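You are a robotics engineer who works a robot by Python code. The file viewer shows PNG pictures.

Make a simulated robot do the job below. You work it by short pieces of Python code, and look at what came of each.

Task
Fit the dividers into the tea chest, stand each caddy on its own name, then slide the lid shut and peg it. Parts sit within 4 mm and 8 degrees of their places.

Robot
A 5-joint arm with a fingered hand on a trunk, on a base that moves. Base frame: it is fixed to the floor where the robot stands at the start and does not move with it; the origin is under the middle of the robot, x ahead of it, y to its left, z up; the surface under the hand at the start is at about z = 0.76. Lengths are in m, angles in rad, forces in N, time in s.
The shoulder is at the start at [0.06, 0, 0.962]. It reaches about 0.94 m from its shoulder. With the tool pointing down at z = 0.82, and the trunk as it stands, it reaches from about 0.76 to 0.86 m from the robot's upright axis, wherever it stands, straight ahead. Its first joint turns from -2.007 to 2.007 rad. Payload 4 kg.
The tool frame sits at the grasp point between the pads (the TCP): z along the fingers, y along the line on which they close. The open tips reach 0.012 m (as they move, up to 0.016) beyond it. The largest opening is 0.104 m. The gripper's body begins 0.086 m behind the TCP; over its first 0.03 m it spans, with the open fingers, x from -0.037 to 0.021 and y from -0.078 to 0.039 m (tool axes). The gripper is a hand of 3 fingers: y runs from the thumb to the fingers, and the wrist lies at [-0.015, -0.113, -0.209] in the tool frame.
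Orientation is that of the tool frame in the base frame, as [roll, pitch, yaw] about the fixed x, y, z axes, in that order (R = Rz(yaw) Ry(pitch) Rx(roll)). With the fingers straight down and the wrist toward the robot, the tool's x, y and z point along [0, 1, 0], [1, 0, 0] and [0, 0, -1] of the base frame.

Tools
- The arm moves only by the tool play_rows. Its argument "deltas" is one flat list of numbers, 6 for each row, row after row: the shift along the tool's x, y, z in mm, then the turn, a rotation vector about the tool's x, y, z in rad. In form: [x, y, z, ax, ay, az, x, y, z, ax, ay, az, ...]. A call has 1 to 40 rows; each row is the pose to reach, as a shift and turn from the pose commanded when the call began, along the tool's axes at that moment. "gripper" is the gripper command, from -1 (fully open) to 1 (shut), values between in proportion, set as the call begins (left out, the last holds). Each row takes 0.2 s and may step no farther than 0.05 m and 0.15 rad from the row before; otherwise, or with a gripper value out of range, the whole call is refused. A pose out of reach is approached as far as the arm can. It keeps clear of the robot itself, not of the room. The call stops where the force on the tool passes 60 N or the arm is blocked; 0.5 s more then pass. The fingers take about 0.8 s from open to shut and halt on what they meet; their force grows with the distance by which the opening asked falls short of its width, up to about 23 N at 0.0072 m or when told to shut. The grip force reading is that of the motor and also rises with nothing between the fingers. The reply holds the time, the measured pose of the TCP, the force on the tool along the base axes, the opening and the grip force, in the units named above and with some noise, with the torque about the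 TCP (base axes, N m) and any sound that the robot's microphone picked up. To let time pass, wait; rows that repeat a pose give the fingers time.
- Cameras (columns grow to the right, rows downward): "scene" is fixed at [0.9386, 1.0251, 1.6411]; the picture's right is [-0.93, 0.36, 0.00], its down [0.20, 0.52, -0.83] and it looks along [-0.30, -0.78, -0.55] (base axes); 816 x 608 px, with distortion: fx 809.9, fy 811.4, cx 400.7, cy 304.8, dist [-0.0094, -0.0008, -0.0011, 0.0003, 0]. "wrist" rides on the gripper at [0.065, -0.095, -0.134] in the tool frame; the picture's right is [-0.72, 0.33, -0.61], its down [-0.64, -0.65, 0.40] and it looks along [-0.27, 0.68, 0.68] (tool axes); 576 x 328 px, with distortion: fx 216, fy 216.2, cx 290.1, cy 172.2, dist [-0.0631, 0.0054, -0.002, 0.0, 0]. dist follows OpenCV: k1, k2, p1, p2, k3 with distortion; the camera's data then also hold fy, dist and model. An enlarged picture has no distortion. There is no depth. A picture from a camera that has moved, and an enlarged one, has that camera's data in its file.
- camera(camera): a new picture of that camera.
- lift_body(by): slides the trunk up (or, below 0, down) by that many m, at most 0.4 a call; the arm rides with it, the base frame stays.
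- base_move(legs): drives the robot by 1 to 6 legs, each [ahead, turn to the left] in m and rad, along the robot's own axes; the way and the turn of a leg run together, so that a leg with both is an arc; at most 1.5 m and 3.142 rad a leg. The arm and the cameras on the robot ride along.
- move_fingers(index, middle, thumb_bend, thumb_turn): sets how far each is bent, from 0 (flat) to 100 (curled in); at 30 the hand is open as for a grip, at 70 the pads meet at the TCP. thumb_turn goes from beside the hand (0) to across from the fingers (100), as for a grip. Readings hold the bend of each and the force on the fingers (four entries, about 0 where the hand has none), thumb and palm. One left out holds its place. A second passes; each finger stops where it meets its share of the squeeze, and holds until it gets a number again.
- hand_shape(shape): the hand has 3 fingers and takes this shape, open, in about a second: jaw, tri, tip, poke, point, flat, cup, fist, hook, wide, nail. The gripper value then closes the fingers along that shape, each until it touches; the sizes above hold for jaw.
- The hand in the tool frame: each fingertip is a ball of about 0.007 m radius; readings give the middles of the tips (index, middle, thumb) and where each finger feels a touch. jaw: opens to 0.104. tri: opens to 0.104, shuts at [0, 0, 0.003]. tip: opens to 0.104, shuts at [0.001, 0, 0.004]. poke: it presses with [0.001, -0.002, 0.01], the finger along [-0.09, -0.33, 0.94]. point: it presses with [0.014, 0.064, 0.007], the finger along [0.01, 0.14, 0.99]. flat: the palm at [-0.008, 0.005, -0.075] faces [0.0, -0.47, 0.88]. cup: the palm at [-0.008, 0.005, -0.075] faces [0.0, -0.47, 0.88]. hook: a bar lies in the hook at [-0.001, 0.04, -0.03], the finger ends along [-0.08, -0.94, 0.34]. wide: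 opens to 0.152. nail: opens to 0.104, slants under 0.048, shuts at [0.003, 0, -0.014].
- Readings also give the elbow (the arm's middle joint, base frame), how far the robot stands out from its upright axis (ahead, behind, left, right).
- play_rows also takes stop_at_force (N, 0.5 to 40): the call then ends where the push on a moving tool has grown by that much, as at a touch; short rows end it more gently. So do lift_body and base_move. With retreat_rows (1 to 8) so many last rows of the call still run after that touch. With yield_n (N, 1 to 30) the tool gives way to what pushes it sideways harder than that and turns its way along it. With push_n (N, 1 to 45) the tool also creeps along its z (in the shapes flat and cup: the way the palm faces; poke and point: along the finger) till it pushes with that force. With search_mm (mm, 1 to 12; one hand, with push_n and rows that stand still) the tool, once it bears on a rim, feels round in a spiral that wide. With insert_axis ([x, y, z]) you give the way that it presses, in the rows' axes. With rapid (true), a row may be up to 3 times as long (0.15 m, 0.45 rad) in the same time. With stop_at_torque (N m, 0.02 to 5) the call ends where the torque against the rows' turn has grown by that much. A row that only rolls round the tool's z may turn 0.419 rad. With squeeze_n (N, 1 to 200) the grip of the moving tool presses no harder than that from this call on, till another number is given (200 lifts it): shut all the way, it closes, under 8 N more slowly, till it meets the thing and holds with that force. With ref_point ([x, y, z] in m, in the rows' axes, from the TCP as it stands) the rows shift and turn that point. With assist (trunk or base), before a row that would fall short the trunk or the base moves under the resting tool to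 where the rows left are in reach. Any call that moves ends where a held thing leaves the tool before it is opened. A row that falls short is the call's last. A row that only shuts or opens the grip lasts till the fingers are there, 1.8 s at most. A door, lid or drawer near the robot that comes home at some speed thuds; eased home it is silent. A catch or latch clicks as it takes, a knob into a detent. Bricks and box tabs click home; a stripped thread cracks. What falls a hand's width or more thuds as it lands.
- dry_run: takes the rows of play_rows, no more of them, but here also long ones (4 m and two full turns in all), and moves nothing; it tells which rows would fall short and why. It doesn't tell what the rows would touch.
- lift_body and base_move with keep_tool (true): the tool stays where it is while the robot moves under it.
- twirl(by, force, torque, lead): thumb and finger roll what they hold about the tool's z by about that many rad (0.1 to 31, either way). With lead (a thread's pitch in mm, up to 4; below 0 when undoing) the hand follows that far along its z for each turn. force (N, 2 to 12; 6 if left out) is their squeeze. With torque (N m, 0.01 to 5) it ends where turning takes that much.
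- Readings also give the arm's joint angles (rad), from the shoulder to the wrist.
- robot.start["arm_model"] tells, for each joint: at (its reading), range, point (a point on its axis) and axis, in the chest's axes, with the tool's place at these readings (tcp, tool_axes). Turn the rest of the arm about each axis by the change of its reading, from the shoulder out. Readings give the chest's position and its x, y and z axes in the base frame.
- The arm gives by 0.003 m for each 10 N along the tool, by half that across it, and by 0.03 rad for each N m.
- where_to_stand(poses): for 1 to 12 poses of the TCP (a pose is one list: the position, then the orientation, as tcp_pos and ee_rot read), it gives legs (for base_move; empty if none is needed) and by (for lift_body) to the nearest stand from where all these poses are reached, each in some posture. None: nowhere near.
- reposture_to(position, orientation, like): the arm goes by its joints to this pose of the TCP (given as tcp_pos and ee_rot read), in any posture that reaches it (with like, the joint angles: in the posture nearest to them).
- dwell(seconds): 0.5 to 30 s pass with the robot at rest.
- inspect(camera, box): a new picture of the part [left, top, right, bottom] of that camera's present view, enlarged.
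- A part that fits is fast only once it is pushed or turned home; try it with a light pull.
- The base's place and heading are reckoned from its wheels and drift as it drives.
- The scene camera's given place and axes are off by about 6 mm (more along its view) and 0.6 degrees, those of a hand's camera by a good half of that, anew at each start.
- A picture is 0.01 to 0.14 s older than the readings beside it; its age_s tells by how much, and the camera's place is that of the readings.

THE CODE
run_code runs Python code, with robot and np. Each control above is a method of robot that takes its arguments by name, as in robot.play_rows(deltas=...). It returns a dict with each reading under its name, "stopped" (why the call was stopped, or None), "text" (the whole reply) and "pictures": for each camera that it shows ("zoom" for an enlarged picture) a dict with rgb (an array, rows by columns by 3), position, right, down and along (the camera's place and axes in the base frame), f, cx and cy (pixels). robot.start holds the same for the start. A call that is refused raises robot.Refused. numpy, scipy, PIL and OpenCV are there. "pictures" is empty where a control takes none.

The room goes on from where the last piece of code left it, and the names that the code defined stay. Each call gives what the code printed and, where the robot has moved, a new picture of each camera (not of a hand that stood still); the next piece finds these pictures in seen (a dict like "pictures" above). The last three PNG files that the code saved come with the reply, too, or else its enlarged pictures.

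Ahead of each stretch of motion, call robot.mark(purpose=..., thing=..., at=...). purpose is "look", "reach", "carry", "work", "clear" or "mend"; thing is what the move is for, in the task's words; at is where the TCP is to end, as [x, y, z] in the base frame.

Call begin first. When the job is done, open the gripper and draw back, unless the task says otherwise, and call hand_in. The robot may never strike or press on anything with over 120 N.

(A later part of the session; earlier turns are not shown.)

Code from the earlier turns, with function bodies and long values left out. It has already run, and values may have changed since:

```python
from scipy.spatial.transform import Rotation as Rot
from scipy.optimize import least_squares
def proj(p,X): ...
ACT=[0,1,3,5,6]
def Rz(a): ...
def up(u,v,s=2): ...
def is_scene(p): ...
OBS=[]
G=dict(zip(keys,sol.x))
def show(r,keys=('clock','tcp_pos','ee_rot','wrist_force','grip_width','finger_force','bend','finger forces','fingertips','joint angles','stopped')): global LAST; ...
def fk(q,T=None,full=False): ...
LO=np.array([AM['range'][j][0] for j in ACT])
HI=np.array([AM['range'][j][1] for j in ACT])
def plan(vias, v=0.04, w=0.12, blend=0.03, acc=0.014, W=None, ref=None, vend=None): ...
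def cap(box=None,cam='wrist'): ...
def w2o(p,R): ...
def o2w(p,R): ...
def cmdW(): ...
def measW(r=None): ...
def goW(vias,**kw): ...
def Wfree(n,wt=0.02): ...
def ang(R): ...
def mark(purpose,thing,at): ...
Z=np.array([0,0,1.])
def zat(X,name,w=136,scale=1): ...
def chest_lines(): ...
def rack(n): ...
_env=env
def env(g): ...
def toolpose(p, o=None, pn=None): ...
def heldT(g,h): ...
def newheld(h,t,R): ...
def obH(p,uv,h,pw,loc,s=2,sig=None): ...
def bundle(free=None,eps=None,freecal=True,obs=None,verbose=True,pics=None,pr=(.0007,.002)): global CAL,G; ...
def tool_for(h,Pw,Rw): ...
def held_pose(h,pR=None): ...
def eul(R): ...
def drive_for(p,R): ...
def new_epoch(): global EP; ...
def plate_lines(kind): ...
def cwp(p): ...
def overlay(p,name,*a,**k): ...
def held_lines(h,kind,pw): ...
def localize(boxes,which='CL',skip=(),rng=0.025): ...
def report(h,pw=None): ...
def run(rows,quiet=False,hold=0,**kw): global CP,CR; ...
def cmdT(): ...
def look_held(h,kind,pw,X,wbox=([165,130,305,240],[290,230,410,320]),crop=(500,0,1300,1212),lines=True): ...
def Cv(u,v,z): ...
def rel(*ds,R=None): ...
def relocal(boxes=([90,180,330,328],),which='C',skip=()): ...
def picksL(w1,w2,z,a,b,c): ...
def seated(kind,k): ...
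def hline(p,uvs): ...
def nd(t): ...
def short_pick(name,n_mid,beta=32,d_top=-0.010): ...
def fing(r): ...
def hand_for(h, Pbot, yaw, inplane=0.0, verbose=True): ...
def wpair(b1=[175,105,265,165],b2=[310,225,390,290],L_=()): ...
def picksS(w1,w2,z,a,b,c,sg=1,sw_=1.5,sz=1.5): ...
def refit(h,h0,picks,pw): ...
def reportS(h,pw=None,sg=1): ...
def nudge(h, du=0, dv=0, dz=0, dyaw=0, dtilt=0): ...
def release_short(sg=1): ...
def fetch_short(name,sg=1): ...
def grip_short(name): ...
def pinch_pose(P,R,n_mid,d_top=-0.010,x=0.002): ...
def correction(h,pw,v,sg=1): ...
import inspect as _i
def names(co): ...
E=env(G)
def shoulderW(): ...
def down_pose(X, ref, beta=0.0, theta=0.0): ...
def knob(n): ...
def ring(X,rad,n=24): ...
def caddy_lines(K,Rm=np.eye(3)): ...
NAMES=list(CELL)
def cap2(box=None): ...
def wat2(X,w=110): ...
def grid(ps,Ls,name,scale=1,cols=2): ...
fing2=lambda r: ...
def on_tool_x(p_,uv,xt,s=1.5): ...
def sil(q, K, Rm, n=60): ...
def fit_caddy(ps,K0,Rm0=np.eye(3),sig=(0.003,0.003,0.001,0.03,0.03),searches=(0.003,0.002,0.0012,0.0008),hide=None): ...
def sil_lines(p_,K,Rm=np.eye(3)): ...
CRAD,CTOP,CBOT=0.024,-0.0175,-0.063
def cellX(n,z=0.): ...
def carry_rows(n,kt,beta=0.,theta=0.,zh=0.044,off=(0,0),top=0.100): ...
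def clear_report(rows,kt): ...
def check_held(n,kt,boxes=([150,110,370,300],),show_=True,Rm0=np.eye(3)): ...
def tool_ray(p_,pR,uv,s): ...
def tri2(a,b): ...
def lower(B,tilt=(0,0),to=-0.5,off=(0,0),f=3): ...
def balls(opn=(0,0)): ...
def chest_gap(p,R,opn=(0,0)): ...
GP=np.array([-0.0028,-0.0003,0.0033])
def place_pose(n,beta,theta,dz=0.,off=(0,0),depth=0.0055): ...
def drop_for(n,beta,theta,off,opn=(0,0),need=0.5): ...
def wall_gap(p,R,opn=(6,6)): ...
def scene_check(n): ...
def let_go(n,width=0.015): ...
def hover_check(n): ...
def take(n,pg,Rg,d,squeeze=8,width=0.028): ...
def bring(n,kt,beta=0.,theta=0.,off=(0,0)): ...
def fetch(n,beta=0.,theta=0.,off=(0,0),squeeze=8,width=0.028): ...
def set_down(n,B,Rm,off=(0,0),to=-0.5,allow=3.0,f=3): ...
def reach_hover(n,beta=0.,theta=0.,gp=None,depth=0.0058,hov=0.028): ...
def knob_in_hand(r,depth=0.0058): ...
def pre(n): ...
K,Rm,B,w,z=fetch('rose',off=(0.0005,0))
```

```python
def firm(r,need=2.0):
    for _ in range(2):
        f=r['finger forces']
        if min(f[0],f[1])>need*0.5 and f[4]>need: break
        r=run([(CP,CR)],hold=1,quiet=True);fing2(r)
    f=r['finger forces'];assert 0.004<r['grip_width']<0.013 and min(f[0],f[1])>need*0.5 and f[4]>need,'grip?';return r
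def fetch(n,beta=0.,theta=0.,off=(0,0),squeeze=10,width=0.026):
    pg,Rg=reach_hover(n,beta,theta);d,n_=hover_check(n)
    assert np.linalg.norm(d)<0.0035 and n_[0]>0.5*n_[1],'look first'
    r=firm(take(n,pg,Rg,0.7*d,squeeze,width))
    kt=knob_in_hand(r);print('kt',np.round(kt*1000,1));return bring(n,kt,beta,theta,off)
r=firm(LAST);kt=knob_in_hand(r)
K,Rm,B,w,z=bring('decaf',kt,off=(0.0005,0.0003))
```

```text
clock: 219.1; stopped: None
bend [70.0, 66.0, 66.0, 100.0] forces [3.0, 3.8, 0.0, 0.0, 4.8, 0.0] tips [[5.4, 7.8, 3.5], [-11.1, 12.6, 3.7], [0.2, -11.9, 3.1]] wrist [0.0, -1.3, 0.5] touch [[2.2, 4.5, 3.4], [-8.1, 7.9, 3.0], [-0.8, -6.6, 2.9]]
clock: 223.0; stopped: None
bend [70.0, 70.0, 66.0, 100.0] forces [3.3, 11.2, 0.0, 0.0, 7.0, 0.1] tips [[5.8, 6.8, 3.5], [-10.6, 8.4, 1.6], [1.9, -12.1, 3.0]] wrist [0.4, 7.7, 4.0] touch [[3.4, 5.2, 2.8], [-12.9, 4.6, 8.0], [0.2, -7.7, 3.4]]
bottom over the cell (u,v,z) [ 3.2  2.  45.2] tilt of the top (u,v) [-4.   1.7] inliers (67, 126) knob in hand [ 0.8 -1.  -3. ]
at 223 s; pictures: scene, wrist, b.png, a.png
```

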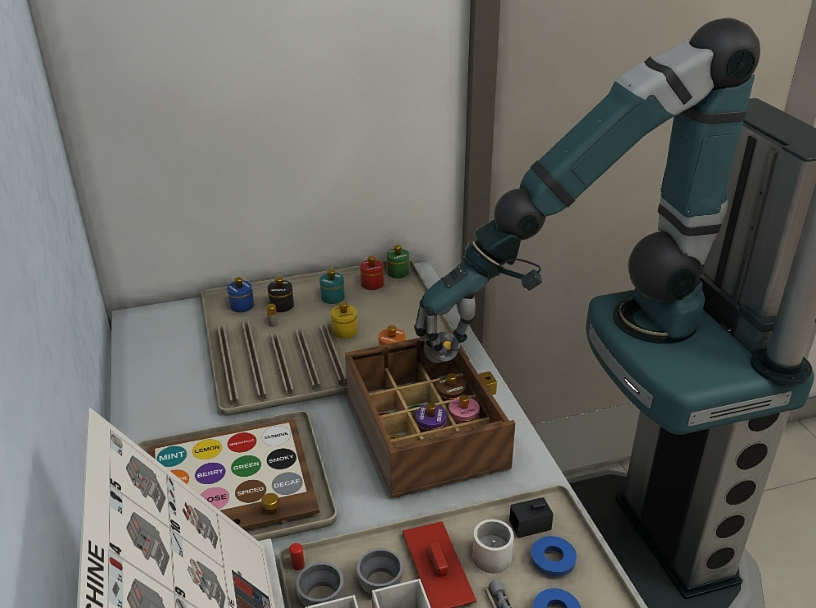

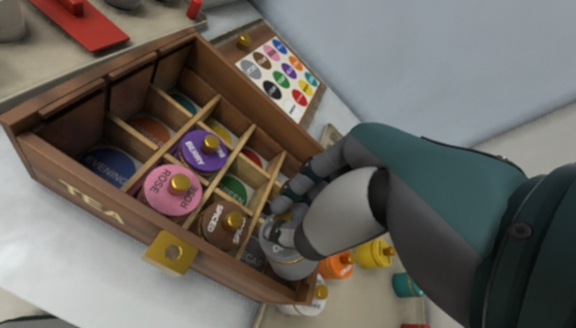

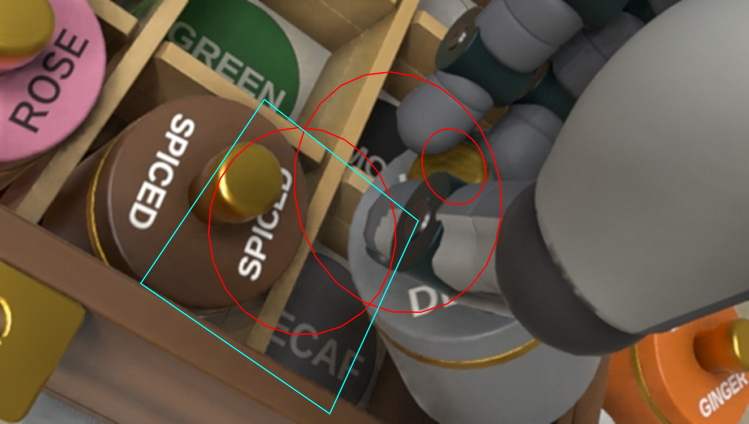

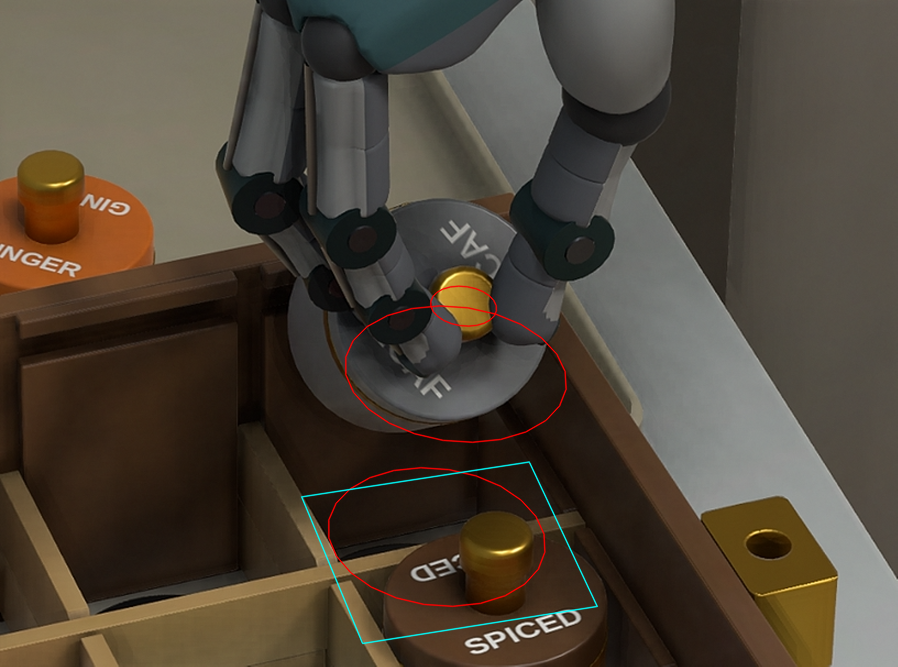

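```python
z=zat(E['C'](0,0,0.04),'a.png',w=240,scale=1);overlay(z,'a.png',[chest_lines()],scale=1.8)
w=cap2();overlay(w,'b.png',[chest_lines()],scale=2.2)
w=cap2([220,190,380,328]);overlay(w,'c.png',[],scale=1.5)
print(LAST['text'])
```

```text
clock: 223.0
tcp_pos: [0.5245, 0.0843, 0.879]
ee_rot: [3.137, 0.004, 1.452]
wrist_force: [0.4, 7.7, 4.0]
torque: [-0.05, -0.03, 0.05]
grip_width: 0.0091
finger_force: 9.0
shape: jaw
bend: [70.0, 70.0, 66.0, 100.0]
finger forces: [3.3, 11.2, 0.0, 0.0, 7.0, 0.1]
fingertips: [[0.0058, 0.0068, 0.0035], [-0.0106, 0.0084, 0.0016], [0.0019, -0.0121, 0.003]]
touch: [[0.0034, 0.0052, 0.0028], [-0.0129, 0.0046, 0.008], [0.0002, -0.0077, 0.0034]]
joint angles: [0.042, -0.187, 0.0, 2.508, 0.0, 0.173, -0.003]
elbow: [0.126, 0.116, 1.3014]
joints allow a turn about the tool's z of: [0.0, 0.0]
trunk travel left (down, up): [-0.475, 0.515]
robot x, y, heading: [0.0897, 0.1188, -0.079]
stands out: [0.484, 0.286, 0.326, 0.326]
chest position: [0.0915, 0.1202, 0.9617]
chest axes: [[0.9968, -0.0796, 0.0003], [0.0796, 0.9968, -0.001], [-0.0003, 0.001, 1.0]]
at 223 s; pictures: a.png, b.png, c.png
```

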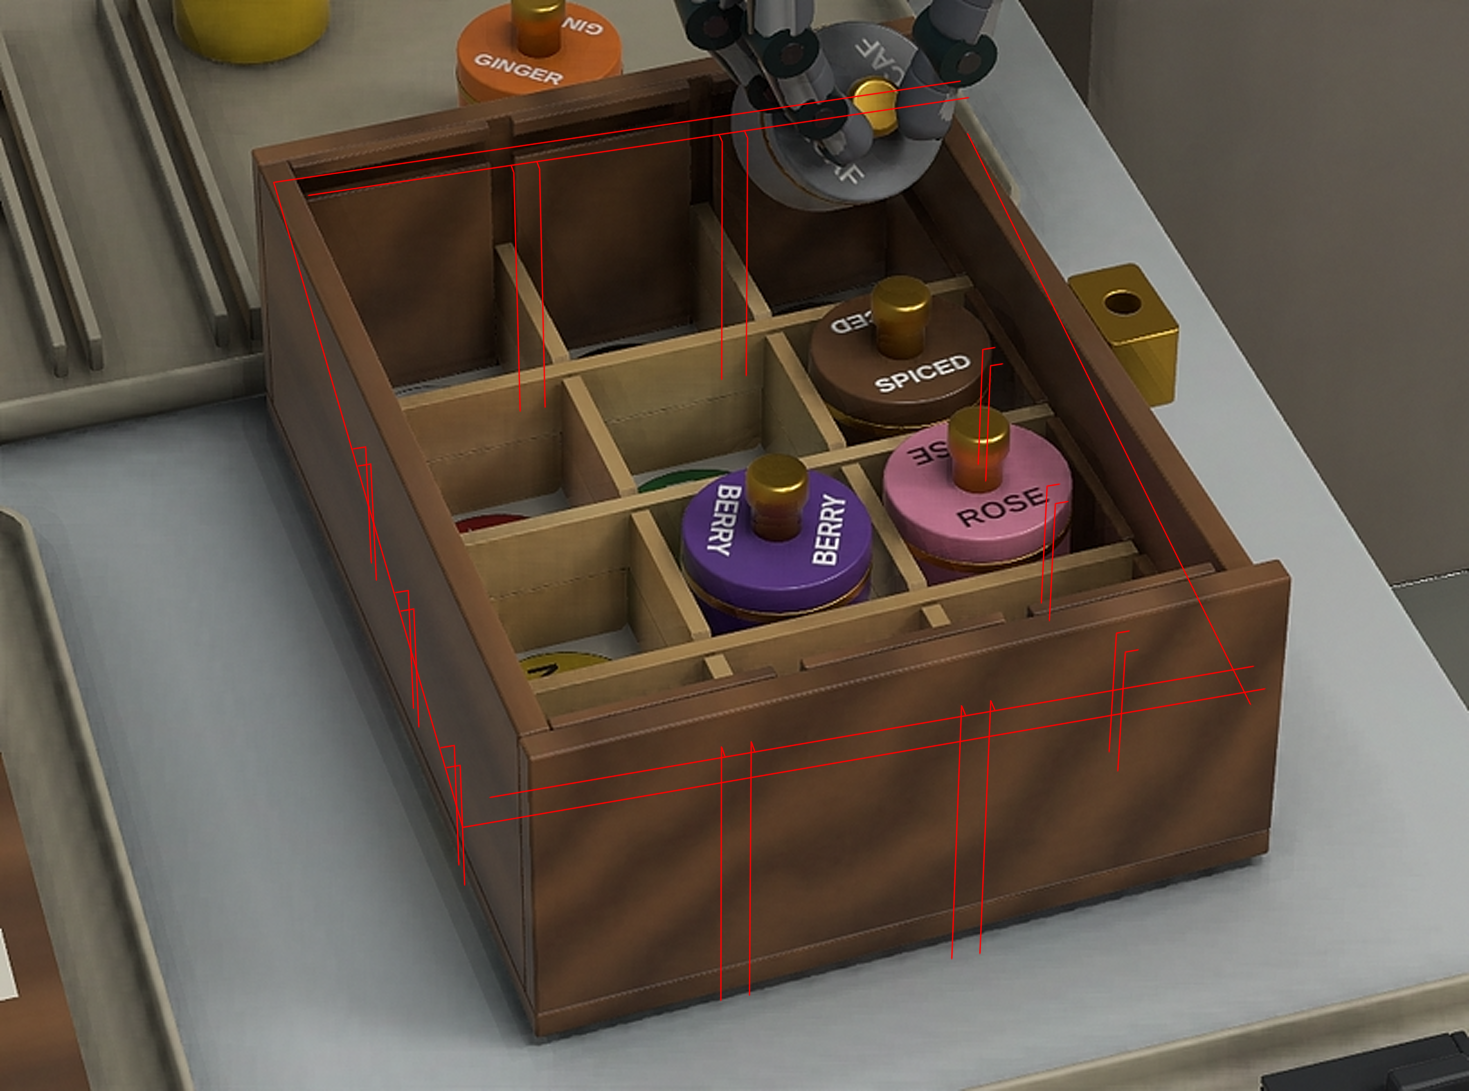

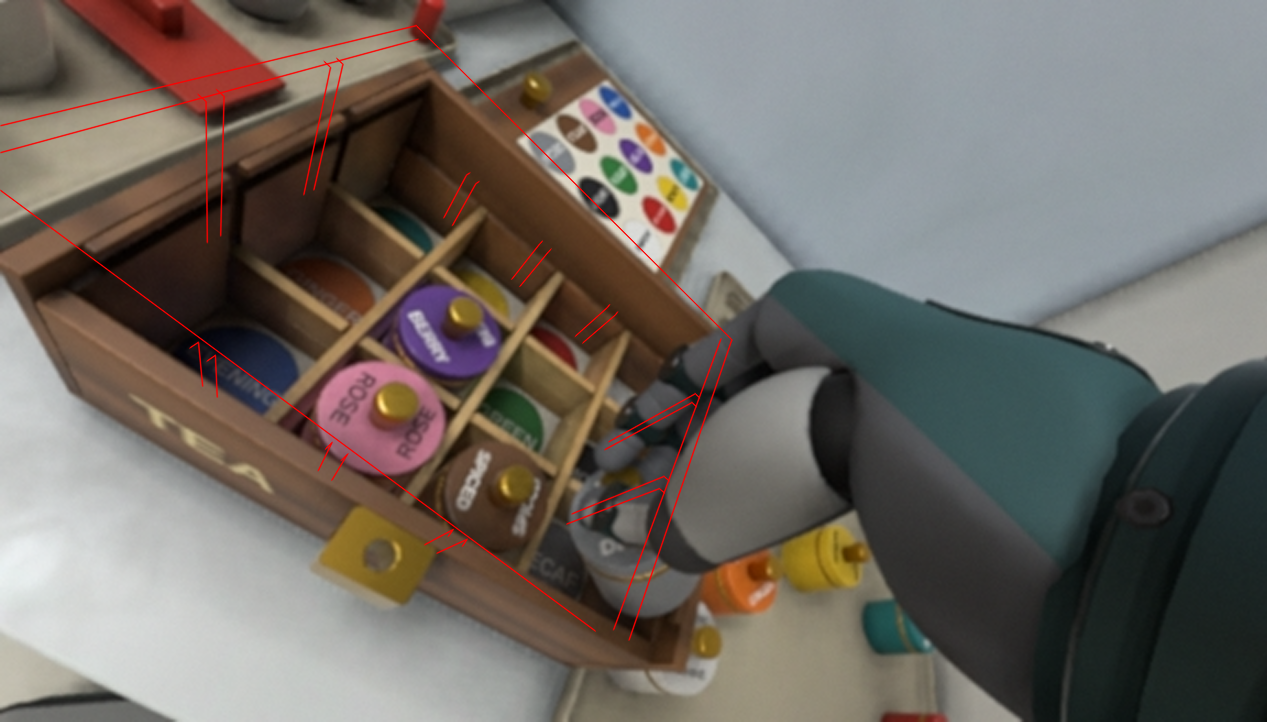

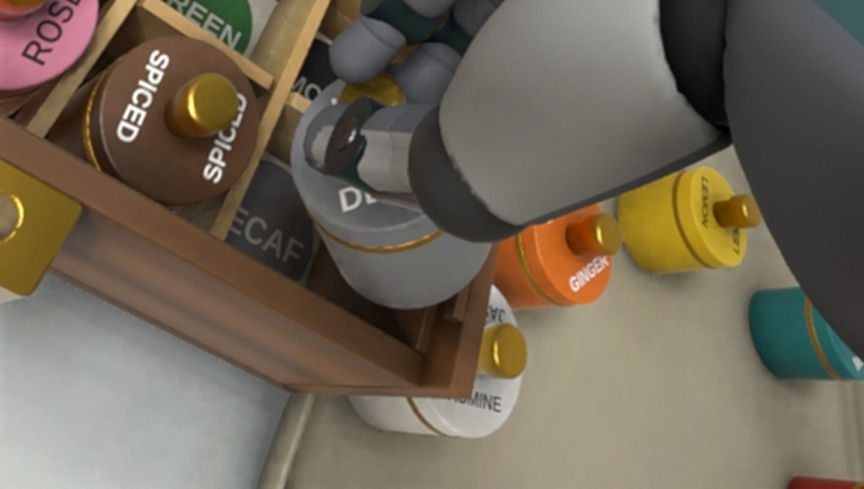

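```python
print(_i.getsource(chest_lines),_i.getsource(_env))
print([ (o[3],np.round(o[1])) for o in OBS if is_scene(o[0]) and o[3].startswith('C(') and '*p,' not in o[3]][:40])
```

```text
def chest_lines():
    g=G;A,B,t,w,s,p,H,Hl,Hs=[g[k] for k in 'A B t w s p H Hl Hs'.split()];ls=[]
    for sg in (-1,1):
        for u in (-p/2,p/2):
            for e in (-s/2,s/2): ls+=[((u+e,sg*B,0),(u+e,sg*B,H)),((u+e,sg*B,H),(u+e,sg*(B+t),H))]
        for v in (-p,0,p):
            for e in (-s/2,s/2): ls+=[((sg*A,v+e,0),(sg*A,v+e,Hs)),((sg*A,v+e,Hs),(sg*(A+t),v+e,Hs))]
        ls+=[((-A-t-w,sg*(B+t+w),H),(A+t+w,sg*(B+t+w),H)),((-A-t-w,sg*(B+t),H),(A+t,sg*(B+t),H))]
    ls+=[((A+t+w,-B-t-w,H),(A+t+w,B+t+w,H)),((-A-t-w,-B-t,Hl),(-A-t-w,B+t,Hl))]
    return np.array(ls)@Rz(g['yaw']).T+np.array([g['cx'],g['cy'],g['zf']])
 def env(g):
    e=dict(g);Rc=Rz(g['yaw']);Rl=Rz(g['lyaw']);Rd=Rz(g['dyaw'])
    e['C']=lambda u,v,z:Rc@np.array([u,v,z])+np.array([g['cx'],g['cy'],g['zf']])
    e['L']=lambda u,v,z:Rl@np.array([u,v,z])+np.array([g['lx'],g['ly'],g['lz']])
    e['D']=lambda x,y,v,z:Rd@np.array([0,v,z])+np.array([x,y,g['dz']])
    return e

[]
at 223 s; pictures: none, as the robot has not moved
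```

```python
zc=zat(E['C'](0,0,0.04),'a.png',w=240,scale=1);wc=cap2()
UO,VO,HH=0.0943,0.1229,0.0815
pk6=[(zc,(253,152),1.8,(UO,-VO,HH)),(zc,(529,757),1.8,(UO,VO,HH)),(zc,(1122,302),1.8,(G['bu'],0,G['bz'])),(zc,(1290,578),1.8,(-UO-0.0075,VO,HH)),
     (wc,(382,554),2.2,(G['bu'],0,G['bz'])),(wc,(432,65),2.2,(UO,VO,HH)),(wc,(686,669),2.2,(-UO-0.0075,-VO,HH))]
def fit6(pk,free6=True):
    def pose(a): return np.array([G['cx'],G['cy'],G['zf']])+a[:3],Rot.from_rotvec([a[3],a[4],0]).as_matrix()@Rz(G['yaw']+a[5])
    def f(a):
        P,R=pose(a);return np.concatenate([(proj(cwp(p_),P+R@np.array(X))[0]-np.array(up(*uv,s)))/(1.0 if is_scene(p_) else 0.5) for p_,uv,s,X in pk]+[a[2:5]*(0 if free6 else 1e5)])
    s=least_squares(f,np.zeros(6),x_scale=0.001);print(np.round(s.x[:3]*1000,1),np.round(np.degrees(s.x[3:]),2),np.round(s.fun,1));return s.x
a6=fit6(pk6);a3=fit6(pk6,False)
z=zat(knob('spiced')*0.5+knob('mint')*0.5,'a.png',w=240,scale=1);overlay(z,'a.png',[np.concatenate([sil_lines(z,knob(n))[:48] for n in NAMES if n not in('berry','spiced','rose','decaf')])],scale=1.3)
```

```text
[ -8.5 -24.9  -2.2] [ 0.38 -0.13  4.9 ] [-5.1  0.9 -7.9  2.5 -5.9  3.8  8.4 -0.5  5.9 -3.6 -7.8 -5.1 -0.2 15.7 -0.   0.  -0. ]
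[ -8.6 -24.3  -0. ] [0.   0.   4.79] [-4.6 -2.8 -8.1  2.  -4.8  1.3  9.2 -1.2  4.5 -6.4 -8.1 -8.1  2.7 15.4 -0.2  0.   0. ]
at 223 s; pictures: a.png
```

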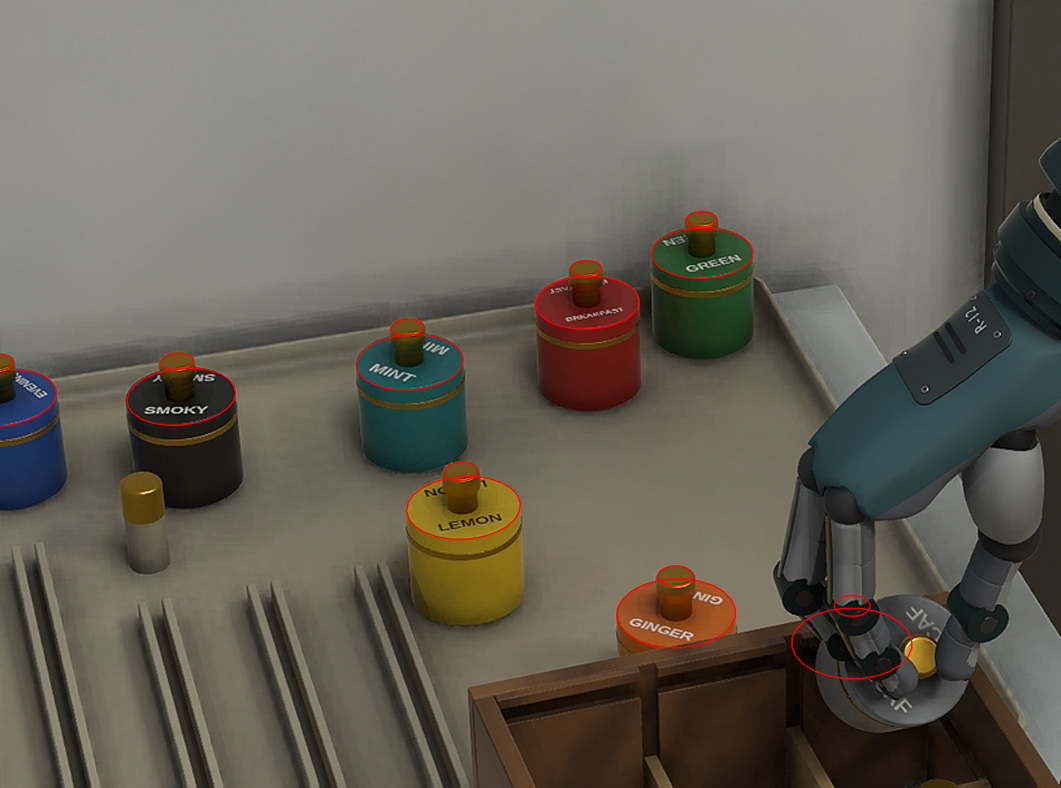

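```python
CHEST0={k:G[k] for k in ('cx','cy','yaw')}
G['cx']+=a3[0];G['cy']+=a3[1];G['yaw']+=a3[5];E=env(G)
def tiltR(tu,tv): 
    d=np.array([tu,tv,0.]);a=np.linalg.norm(d);return Rot.from_rotvec(np.radians(1)*np.cross(Z,Cv(*d))).as_matrix()
def multi_fit(ps,Kc,tus,tvs):
    best=None
    for tu in tus:
        for tv in tvs:
            Rm0=tiltR(tu,tv);K0=Kc+Rm0@[0,0,0.005]
            K,Rm,n_=fit_caddy(ps,K0,Rm0,sig=(0.003,0.003,0.003,0.1,0.1),searches=(0.005,0.003,0.002,0.0012,0.0008))
            if best is None or n_[0]>best[2][0]: best=(K,Rm,n_)
    K,Rm,n_=best;ax=Rz(-G['yaw'])@Rm[:,2];print('knob',np.round(Rz(-G['yaw'])@(K-E['C'](0,0,0))*1000,1),'axis',ax,'tilt',np.degrees(np.arccos(ax[2])),n_);return best
pc,Rc=measW();z=zat(pc-0.02*Z,'a.png',w=120,scale=1);w=cap([200,170,380,328])
K,Rm,n_=multi_fit([w,z],pc+Rc@GP,(-20,-10,0),(35,42,50))
overlay(w,'b.png',[sil_lines(w,K,Rm),chest_lines()],scale=1.5);overlay(z,'a.png',[sil_lines(w,K,Rm),chest_lines()],scale=1.3)
Lc=(sil_lines(w,K,Rm)[48:,0]-E['C'](0,0,0))@Rz(G['yaw'])*1000;print('bottom rim: most right',Lc[Lc[:,1].argmin()],'lowest',Lc[Lc[:,2].argmin()],'u range',Lc[:,0].min(),Lc[:,0].max())
```

```text
knob [-59.  -52.8 107.6] axis [0.0068 0.7714 0.6364] tilt 50.47933603112881 (75, 102)
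bottom rim: most right [ -57.9619 -116.137    86.017 ] lowest [-60.9793 -86.0185  49.5406] u range -83.12202614007454 -35.819250508207766
at 223 s; pictures: b.png, a.png
```

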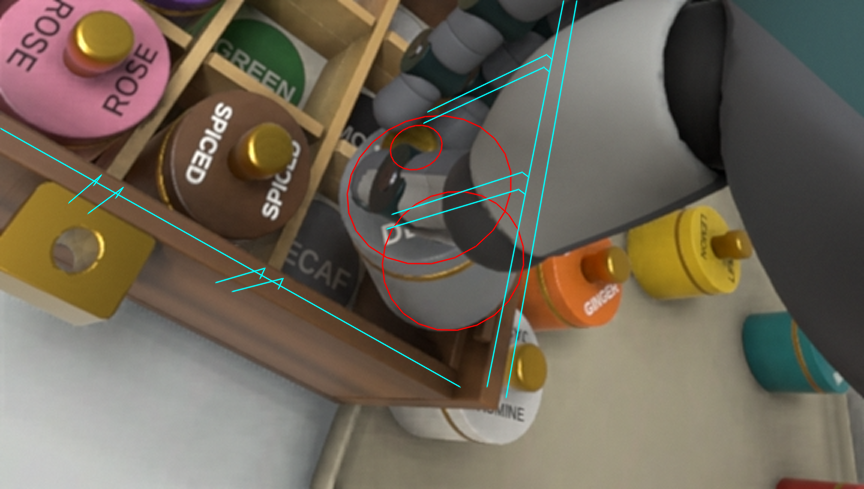

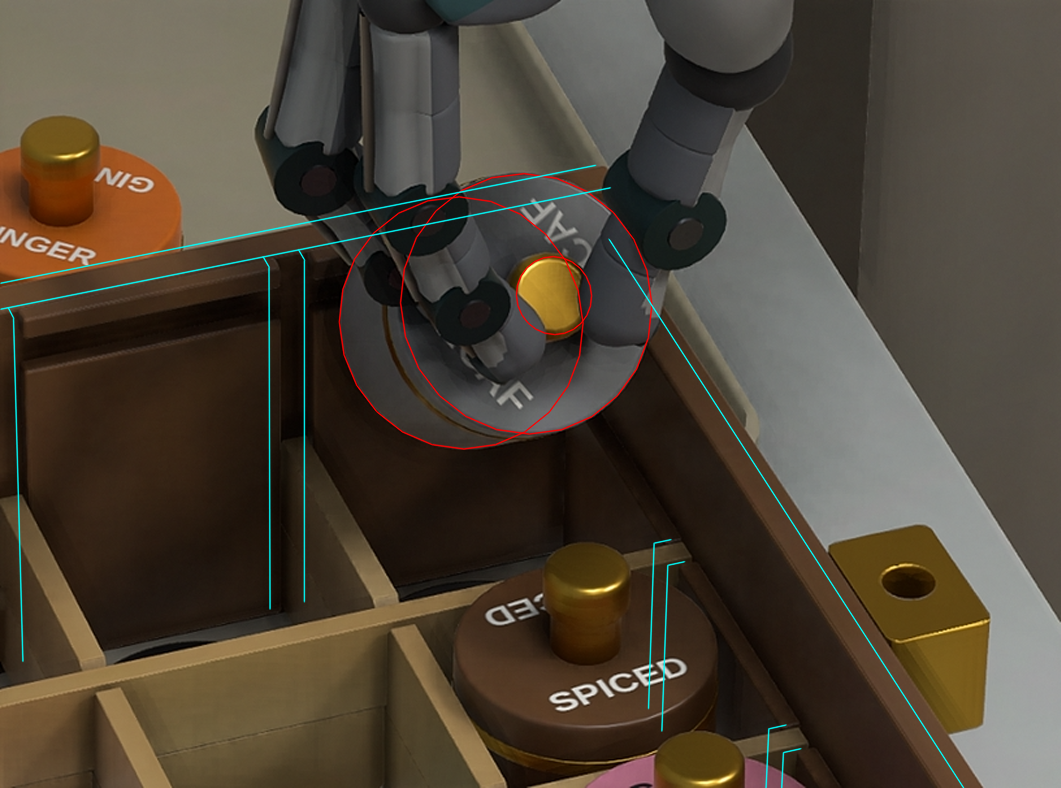

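```python
pc,Rc=cmdW();mark('mend','decaf caddy',pc+0.052*Z)
r=goW([(pc+Cv(0,0.002,0.008),Rc),(pc+Cv(0,0.002,0.052),Rc)],pk=dict(v=0.015,acc=0.004,blend=0.004,W=Wfree(Z,0.002)));fing2(r)
pc,Rc=cmdW();z=zat(pc-0.02*Z,'a.png',w=120,scale=1);w=cap2([200,170,380,328])
K,Rm,n_=multi_fit([w,z],pc+Rc@GP,(-8,0,8),(30,37,44,50))
overlay(w,'b.png',[sil_lines(w,K,Rm)],scale=1.3);overlay(z,'a.png',[sil_lines(w,K,Rm)],scale=1.1)
```

```text
clock: 224.8; wrist_force: [-0.2, -0.2, -0.9]; grip_width: 0.0077; finger_force: 9.1; stopped: None
   at [0.5159 0.0839 0.9299] [-7.412  -0.1485  0.2292]
bend [71.0, 69.0, 67.0, 100.0] forces [3.1, 5.7, 0.0, 0.0, 5.4, 0.1] tips [[6.0, 6.7, 1.7], [-10.8, 8.5, 2.8], [1.9, -9.1, 2.1]] wrist [-0.2, -0.2, -0.9] touch [[2.8, 4.2, 5.9], [-7.1, 6.7, 9.2], [0.7, -5.3, 2.7]]
knob [-56.9 -49.8 153.7] axis [0.2397 0.6644 0.7079] tilt 44.937497723086004 (68, 92)
at 225 s; pictures: scene, wrist, b.png, a.png
```

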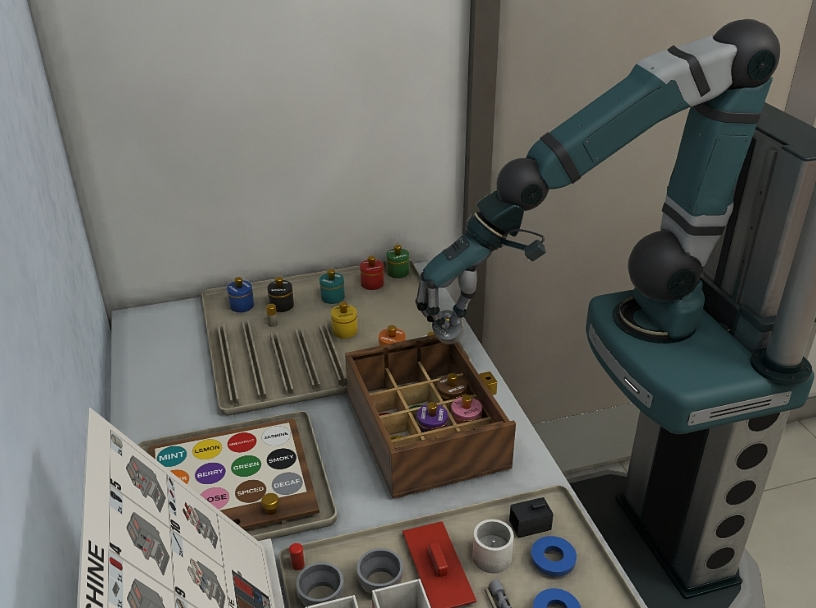

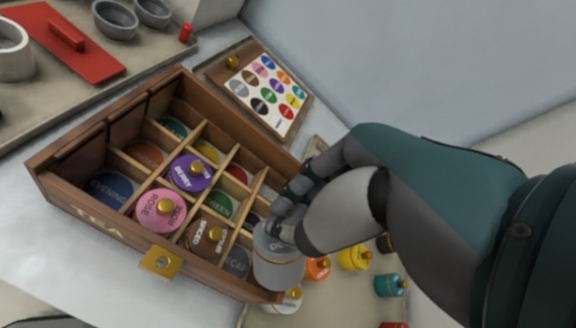

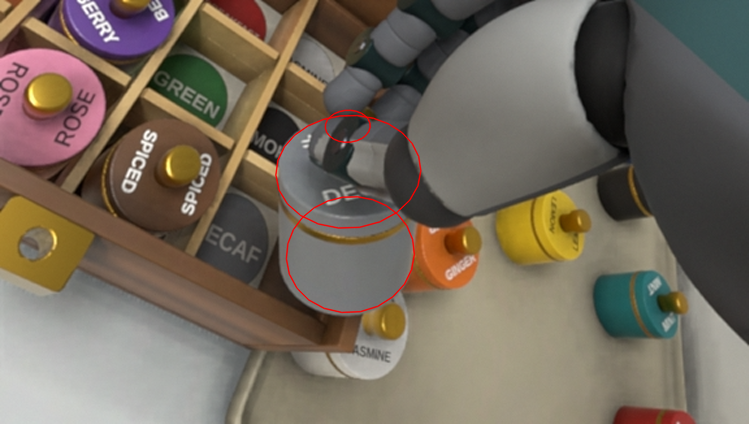

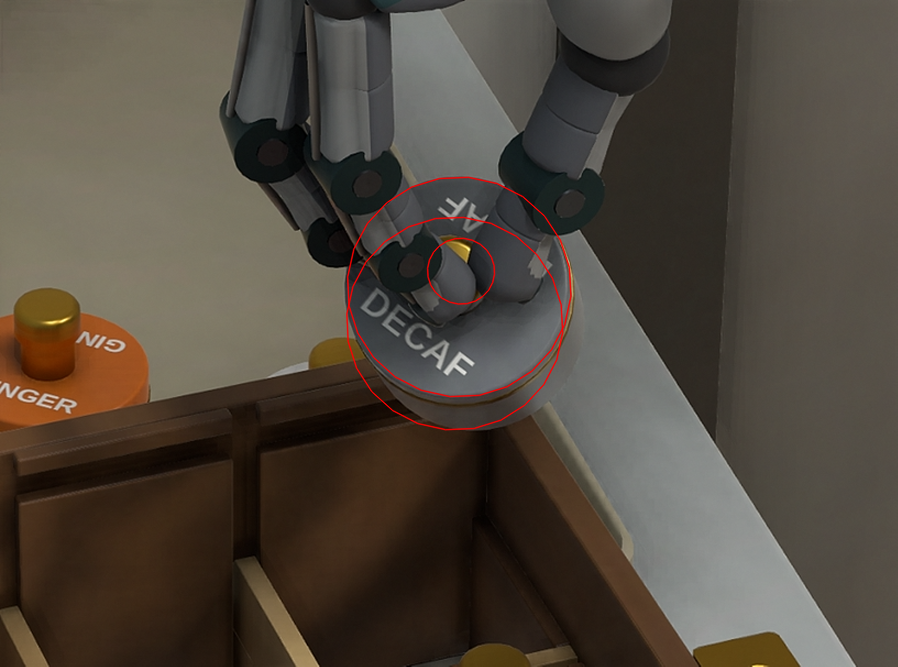

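```python
best=None
for dK in ([0,0,0],[0,-0.004,-0.003],[0.003,-0.003,-0.004]):
    b_=multi_fit([w,z],pc+Rc@GP+Cv(*dK),(15,22,30),(32,38,44))
    if best is None or b_[2][0]>best[2][0]: best=b_
K,Rm,n_=best
Kt=Rc.T@(K-pc)*1000;At=Rc.T@Rm[:,2];print('knob top in tool',Kt,'axis',At)
for t in np.array(LAST['fingertips'])*1000:
    d=t-Kt;hh=d@At;print('tip: along',round(hh,1),'radial',round(np.linalg.norm(d-hh*At),1),np.round(d-hh*At,1))
overlay(w,'b.png',[sil_lines(w,K,Rm)],scale=1.5);overlay(z,'a.png',[sil_lines(w,K,Rm)],scale=2.5,crop=(600,200,1600,1100))
```

```text
knob [-54.1 -46.1 152.9] axis [0.3157 0.7368 0.5979] tilt 53.28002264648155 (88, 120)
knob [-55.7 -50.9 149.5] axis [0.3229 0.7319 0.6   ] tilt 53.13102712318813 (87, 123)
knob [-54.4 -49.9 154.2] axis [0.3281 0.6342 0.7001] tilt 45.567352352971454 (85, 121)
knob top in tool [4.3748 1.9769 4.0914] axis [ 0.7581  0.2605 -0.5979]
tip: along 3.9 radial 3.9 [-1.3  3.7 -0.1]
tip: along -9.0 radial 13.9 [-8.3  8.9 -6.7]
tip: along -3.6 radial 11.0 [  0.2 -10.1  -4.1]
at 225 s; pictures: b.png, a.png
```

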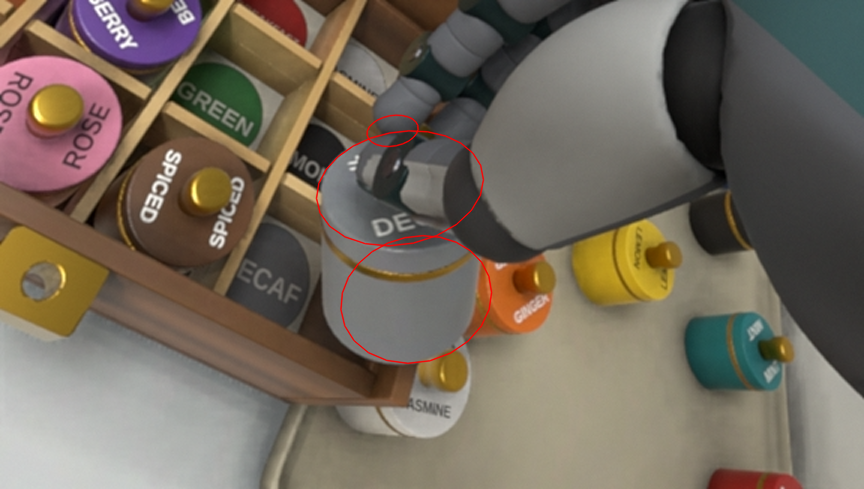

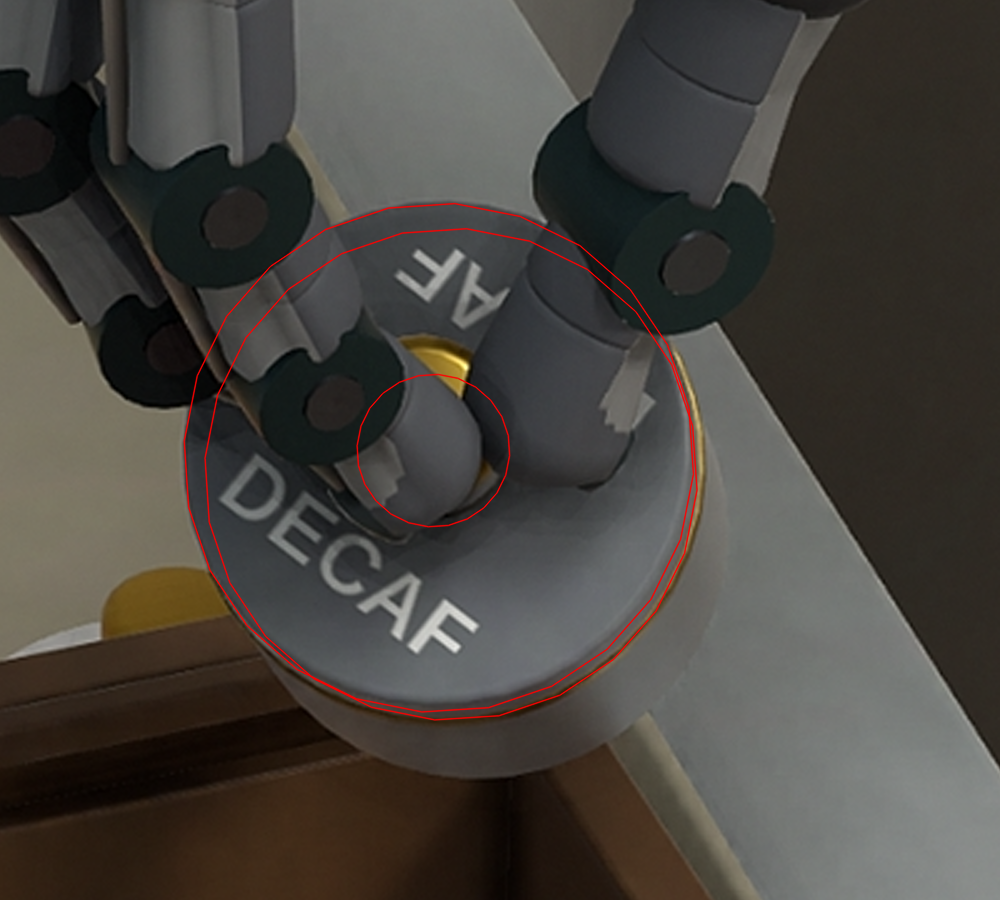

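```python
def f_(a):
    Rm=tiltR(a[3],a[4]);K=a[:3];o=[]
    for p_,uv,s,zz in [(z,(437+600,455+200),2.5,CTOP),(z,(483+600,533+200),2.5,CBOT),(w,(398,190),1.5,CTOP),(w,(402,300),1.5,CBOT)]:
        o+=list(proj(cwp(p_),K+Rm@[0,0,zz])[0]-up(*uv,s))
    return o
s=least_squares(f_,np.r_[K,20,40],x_scale=[.001,.001,.001,1,1]);print(s.x,np.round(s.fun,1))
K,Rm,n_=fit_caddy([w,z],s.x[:3],tiltR(*s.x[3:]),sig=(0.002,0.002,0.002,0.04,0.04),searches=(0.002,0.0015,0.001,0.0008))
Kt=Rc.T@(K-pc)*1000;At=Rc.T@Rm[:,2];print('knob top in tool',Kt,'axis',At,n_)
for t in np.array(LAST['fingertips'])*1000:
    d=t-Kt;hh=d@At;print('tip: along',round(hh,1),'radial',round(np.linalg.norm(d-hh*At),1),np.round(d-hh*At,1))
overlay(w,'b.png',[sil_lines(w,K,Rm)],scale=1.5);overlay(z,'a.png',[sil_lines(w,K,Rm)],scale=2.5,crop=(600,200,1600,1100))
```

```text
[ 0.5178  0.0842  0.9245 22.3285 41.0113] [ 0.7  0.9 -0.9 -1.1  2.  -0.2 -2.8  0.4]
knob top in tool [0.03   2.2204 2.1786] axis [ 0.6423  0.2862 -0.711 ] (84, 129)
tip: along 5.5 radial 5.1 [2.5 2.9 3.4]
tip: along -5.6 radial 11.2 [-7.2  7.9 -3.4]
tip: along -2.0 radial 11.3 [  3.1 -10.8  -1.5]
at 225 s; pictures: b.png, a.png
```

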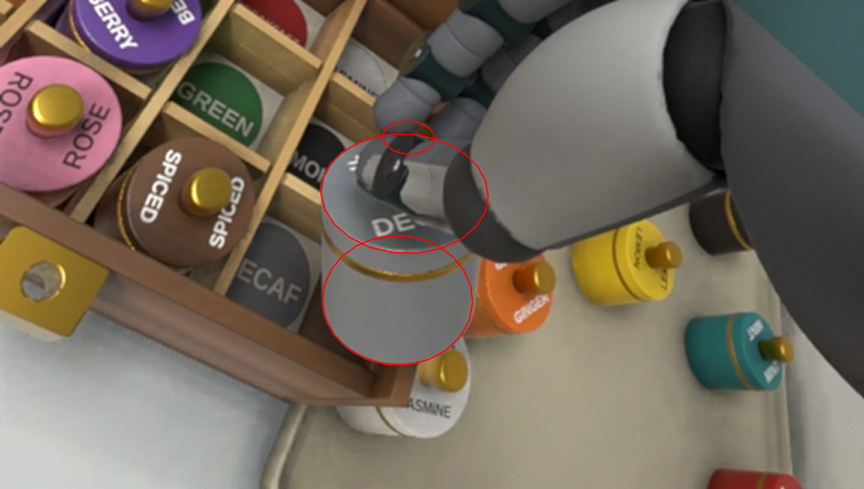

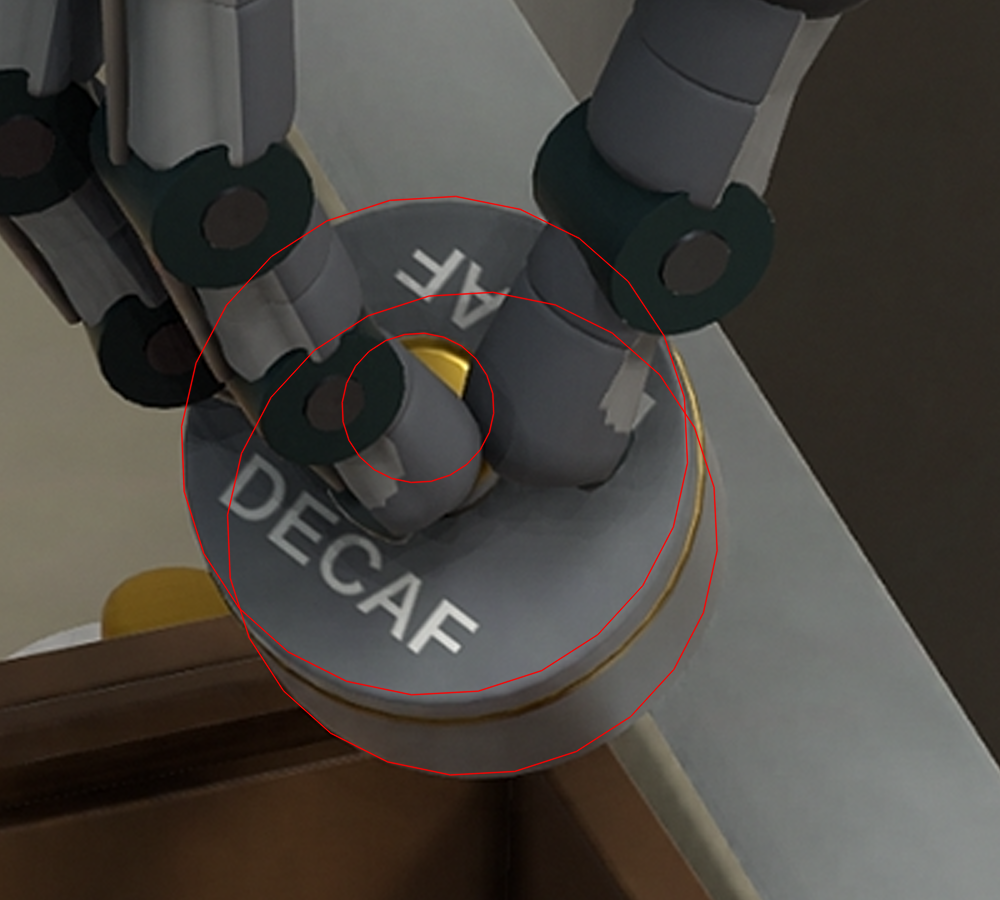

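```python
def up_pose(X,ref,upv,q0=None):
    X=np.array(X,float);ref=np.array(ref,float);q=np.array(LAST['joint angles'] if q0 is None else q0,float);upv=np.array(upv)/np.linalg.norm(upv)
    def f(x_):
        qq=q.copy();qq[ACT]=x_;p,R=o2w(*fk(qq));return np.r_[(p+R@ref-X)*100,R.T@Z-upv]
    s=least_squares(f,np.clip(q[ACT],LO+1e-3,HI-1e-3),bounds=(LO,HI));q[ACT]=s.x;p,R=o2w(*fk(q));return p,R,q,np.abs(s.fun).max()
ktD=Kt/1000;spot=np.array([0.535,-0.212,G['kz']])
up0=Rc.T@Z;K0=pc+Rc@ktD
def slerpv(a,b,t): 
    ax=np.cross(a,b);an=np.arctan2(np.linalg.norm(ax),a@b);return Rot.from_rotvec(ax/np.linalg.norm(ax)*an*t).apply(a)
rows=[];q=None;N=14
for i in range(1,N+1):
    t=i/N;s=t*t*(3-2*t);sz=np.clip((s-0.3)/0.7,0,1);sz=sz*sz*(3-2*sz)*0.5+0.5*sz**2;sr=np.clip((s-0.25)/0.75,0,1)
    X=np.r_[K0[:2]+(spot-K0)[:2]*s,K0[2]+(spot[2]+0.016-K0[2])*sz]
    p_,R_,q,e=up_pose(X,ktD,slerpv(up0,At,sr),q);rows.append(w2o(p_,R_)+(q,))
    low=(sil_lines(w,X,R_@Rc.T@Rm)[24:,0]);dmin=min((np.hypot(*(low[:,:2]-knob(n)[:2]).T)+1*(low[:,2]>G['kz']+0.005)).min() for n in('jasmine','ginger','lemon','mint','breakfast'))
    st=np.linalg.norm(Rot.from_matrix((rows[-2][1] if i>1 else CR).T@rows[-1][1]).as_rotvec())
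    print(np.round(X,3),np.round(ang(R_)),np.round(q[ACT],2),round(e,3),'low',round(low[:,2].min(),3),'near',round(dmin,3),'turn',round(st,3),'wall',round(wall_gap(p_,R_)))
```

```text
[0.519 0.08  0.927] [-8.  0.  0.] [ 0.05 -0.28  2.42  0.36 -0.  ] 0.0 low 0.866 near 1.046 turn 0.008 wall 405
[0.519 0.068 0.927] [-10.   0.   0.] [ 0.08 -0.28  2.42  0.36 -0.  ] 0.0 low 0.866 near 1.035 turn 0.031 wall 396
[0.52  0.049 0.927] [-12.   0.   0.] [ 0.13 -0.26  2.4   0.35 -0.  ] 0.0 low 0.866 near 1.017 turn 0.047 wall 383
[0.522 0.025 0.927] [-16.   0.   0.] [ 0.19 -0.24  2.39  0.35 -0.  ] 0.0 low 0.866 near 1.006 turn 0.059 wall 367
[ 0.523 -0.002  0.927] [-23.  -1.   2.] [ 0.26 -0.23  2.38  0.32  0.06] 0.0 low 0.865 near 1.005 turn 0.13 wall 343
[ 0.525 -0.032  0.924] [-33.  -4.   8.] [ 0.34 -0.21  2.41  0.23  0.21] 0.0 low 0.86 near 1.003 turn 0.218 wall 305
[ 0.527 -0.064  0.915] [-43.  -6.  14.] [ 0.41 -0.18  2.44  0.09  0.34] 0.0 low 0.849 near 1.014 turn 0.204 wall 269
[ 0.528 -0.095  0.902] [-50.  -9.  19.] [ 0.48 -0.12  2.48 -0.07  0.45] 0.0 low 0.835 near 1.021 turn 0.183 wall 237
[ 0.53  -0.126  0.887] [-56. -12.  25.] [ 0.54 -0.03  2.5  -0.26  0.55] 0.0 low 0.82 near 0.05 turn 0.16 wall 208
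[ 0.532 -0.153  0.872] [-60. -15.  30.] [ 0.59  0.07  2.51 -0.44  0.63] 0.0 low 0.806 near 0.069 turn 0.135 wall 182
[ 0.533 -0.177  0.86 ] [-63. -17.  34.] [ 0.63  0.16  2.51 -0.6   0.69] 0.0 low 0.795 near 0.061 turn 0.109 wall 159
[ 0.534 -0.196  0.851] [-64. -20.  37.] [ 0.66  0.24  2.5  -0.72  0.74] 0.0 low 0.787 near 0.056 turn 0.082 wall 141
[ 0.535 -0.208  0.846] [-65. -21.  39.] [ 0.67  0.3   2.49 -0.79  0.76] 0.0 low 0.783 near 0.059 turn 0.052 wall 130
[ 0.535 -0.212  0.844] [-65. -22.  40.] [ 0.68  0.31  2.48 -0.82  0.77] 0.0 low 0.782 near 0.061 turn 0.018 wall 126
at 225 s; pictures: none, as the robot has not moved
```

```python
def timed(poses,v=0.04,w=0.13,acc=0.35):
    # poses: dense (p,R,q) in the base frame of the wheels; rows that keep under v and w with soft ends
    P=[(CP,CR,None)]+list(poses);d=[max(np.linalg.norm(b[0]-a[0])/v,np.linalg.norm(Rot.from_matrix(a[1].T@b[1]).as_rotvec())/w,1e-6) for a,b in zip(P[:-1],P[1:])]
    S=np.r_[0,np.cumsum(d)];L=S[-1];ss=np.linspace(0,L,400);vv=np.minimum(1,np.minimum(np.sqrt(2*acc*ss+(acc/2)**2),np.sqrt(2*acc*(L-ss)+(acc/2)**2)))
    tt=np.r_[0,np.cumsum(np.diff(ss)/((vv[1:]+vv[:-1])/2))];n=max(int(np.ceil(tt[-1])),1);out=[]
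    for s in np.interp(np.arange(1,n+1)/n*tt[-1],tt,ss):
        i=min(max(np.searchsorted(S,s)-1,0),len(d)-1);t=(s-S[i])/d[i];a,b=P[i],P[i+1]
        out.append((a[0]+(b[0]-a[0])*t,a[1]@Rot.from_rotvec(Rot.from_matrix(a[1].T@b[1]).as_rotvec()*t).as_matrix(),b[2]))
    return out
dense=[];q=None
for s in np.linspace(0,1,61)[1:]:
    sz=np.clip((s-0.3)/0.7,0,1);sz=sz*sz*(3-2*sz)*0.5+0.5*sz**2;sr=np.clip((s-0.2)/0.8,0,1);sr=sr*sr/(sr+0.1)*1.1
    X=np.r_[K0[:2]+(spot-K0)[:2]*s,K0[2]+(spot[2]+0.014-K0[2])*sz]
    p_,R_,q,e=up_pose(X,ktD,slerpv(up0,At,sr),q);dense.append(w2o(p_,R_)+(q,));assert e<1e-3
rows=timed(dense);print(len(rows))
mark('mend','decaf caddy',p_-0.014*Z)
r=run(rows);fing2(r)
pc,Rc=cmdW();z=zat(pc-0.02*Z,'a.png',w=120,scale=1);w=cap2([200,170,380,328])
K,Rm,n_=fit_caddy([w,z],pc+Rc@ktD,np.eye(3),sig=(0.003,0.003,0.003,0.1,0.1),searches=(0.004,0.003,0.002,0.0012,0.0008));print(K,Rm[:,2],n_)
overlay(w,'b.png',[sil_lines(w,K,Rm)],scale=1.3);overlay(z,'a.png',[sil_lines(w,K,Rm)],scale=1.1)
```

```text
14
clock: 227.9; wrist_force: [0.2, 0.1, -1.2]; grip_width: 0.0045; finger_force: 6.0; stopped: None
   at [ 0.5325 -0.2094  0.844 ] [-64.9942 -21.9782  39.9925]
bend [71.0, 68.0, 68.0, 100.0] forces [1.9, 5.3, 0.0, 0.0, 3.4, 0.0] tips [[5.7, 6.0, 3.5], [-10.9, 10.3, 3.7], [1.1, -9.3, 2.8]] wrist [0.2, 0.1, -1.2] touch [[1.6, 4.3, 6.9], [-6.9, 7.1, 8.8], [-0.1, -4.3, 4.0]]
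[ 0.537  -0.2136  0.8411] [0.0655 0.0456 0.9968] (108, 140)
at 228 s; pictures: scene, wrist, b.png, a.png
```

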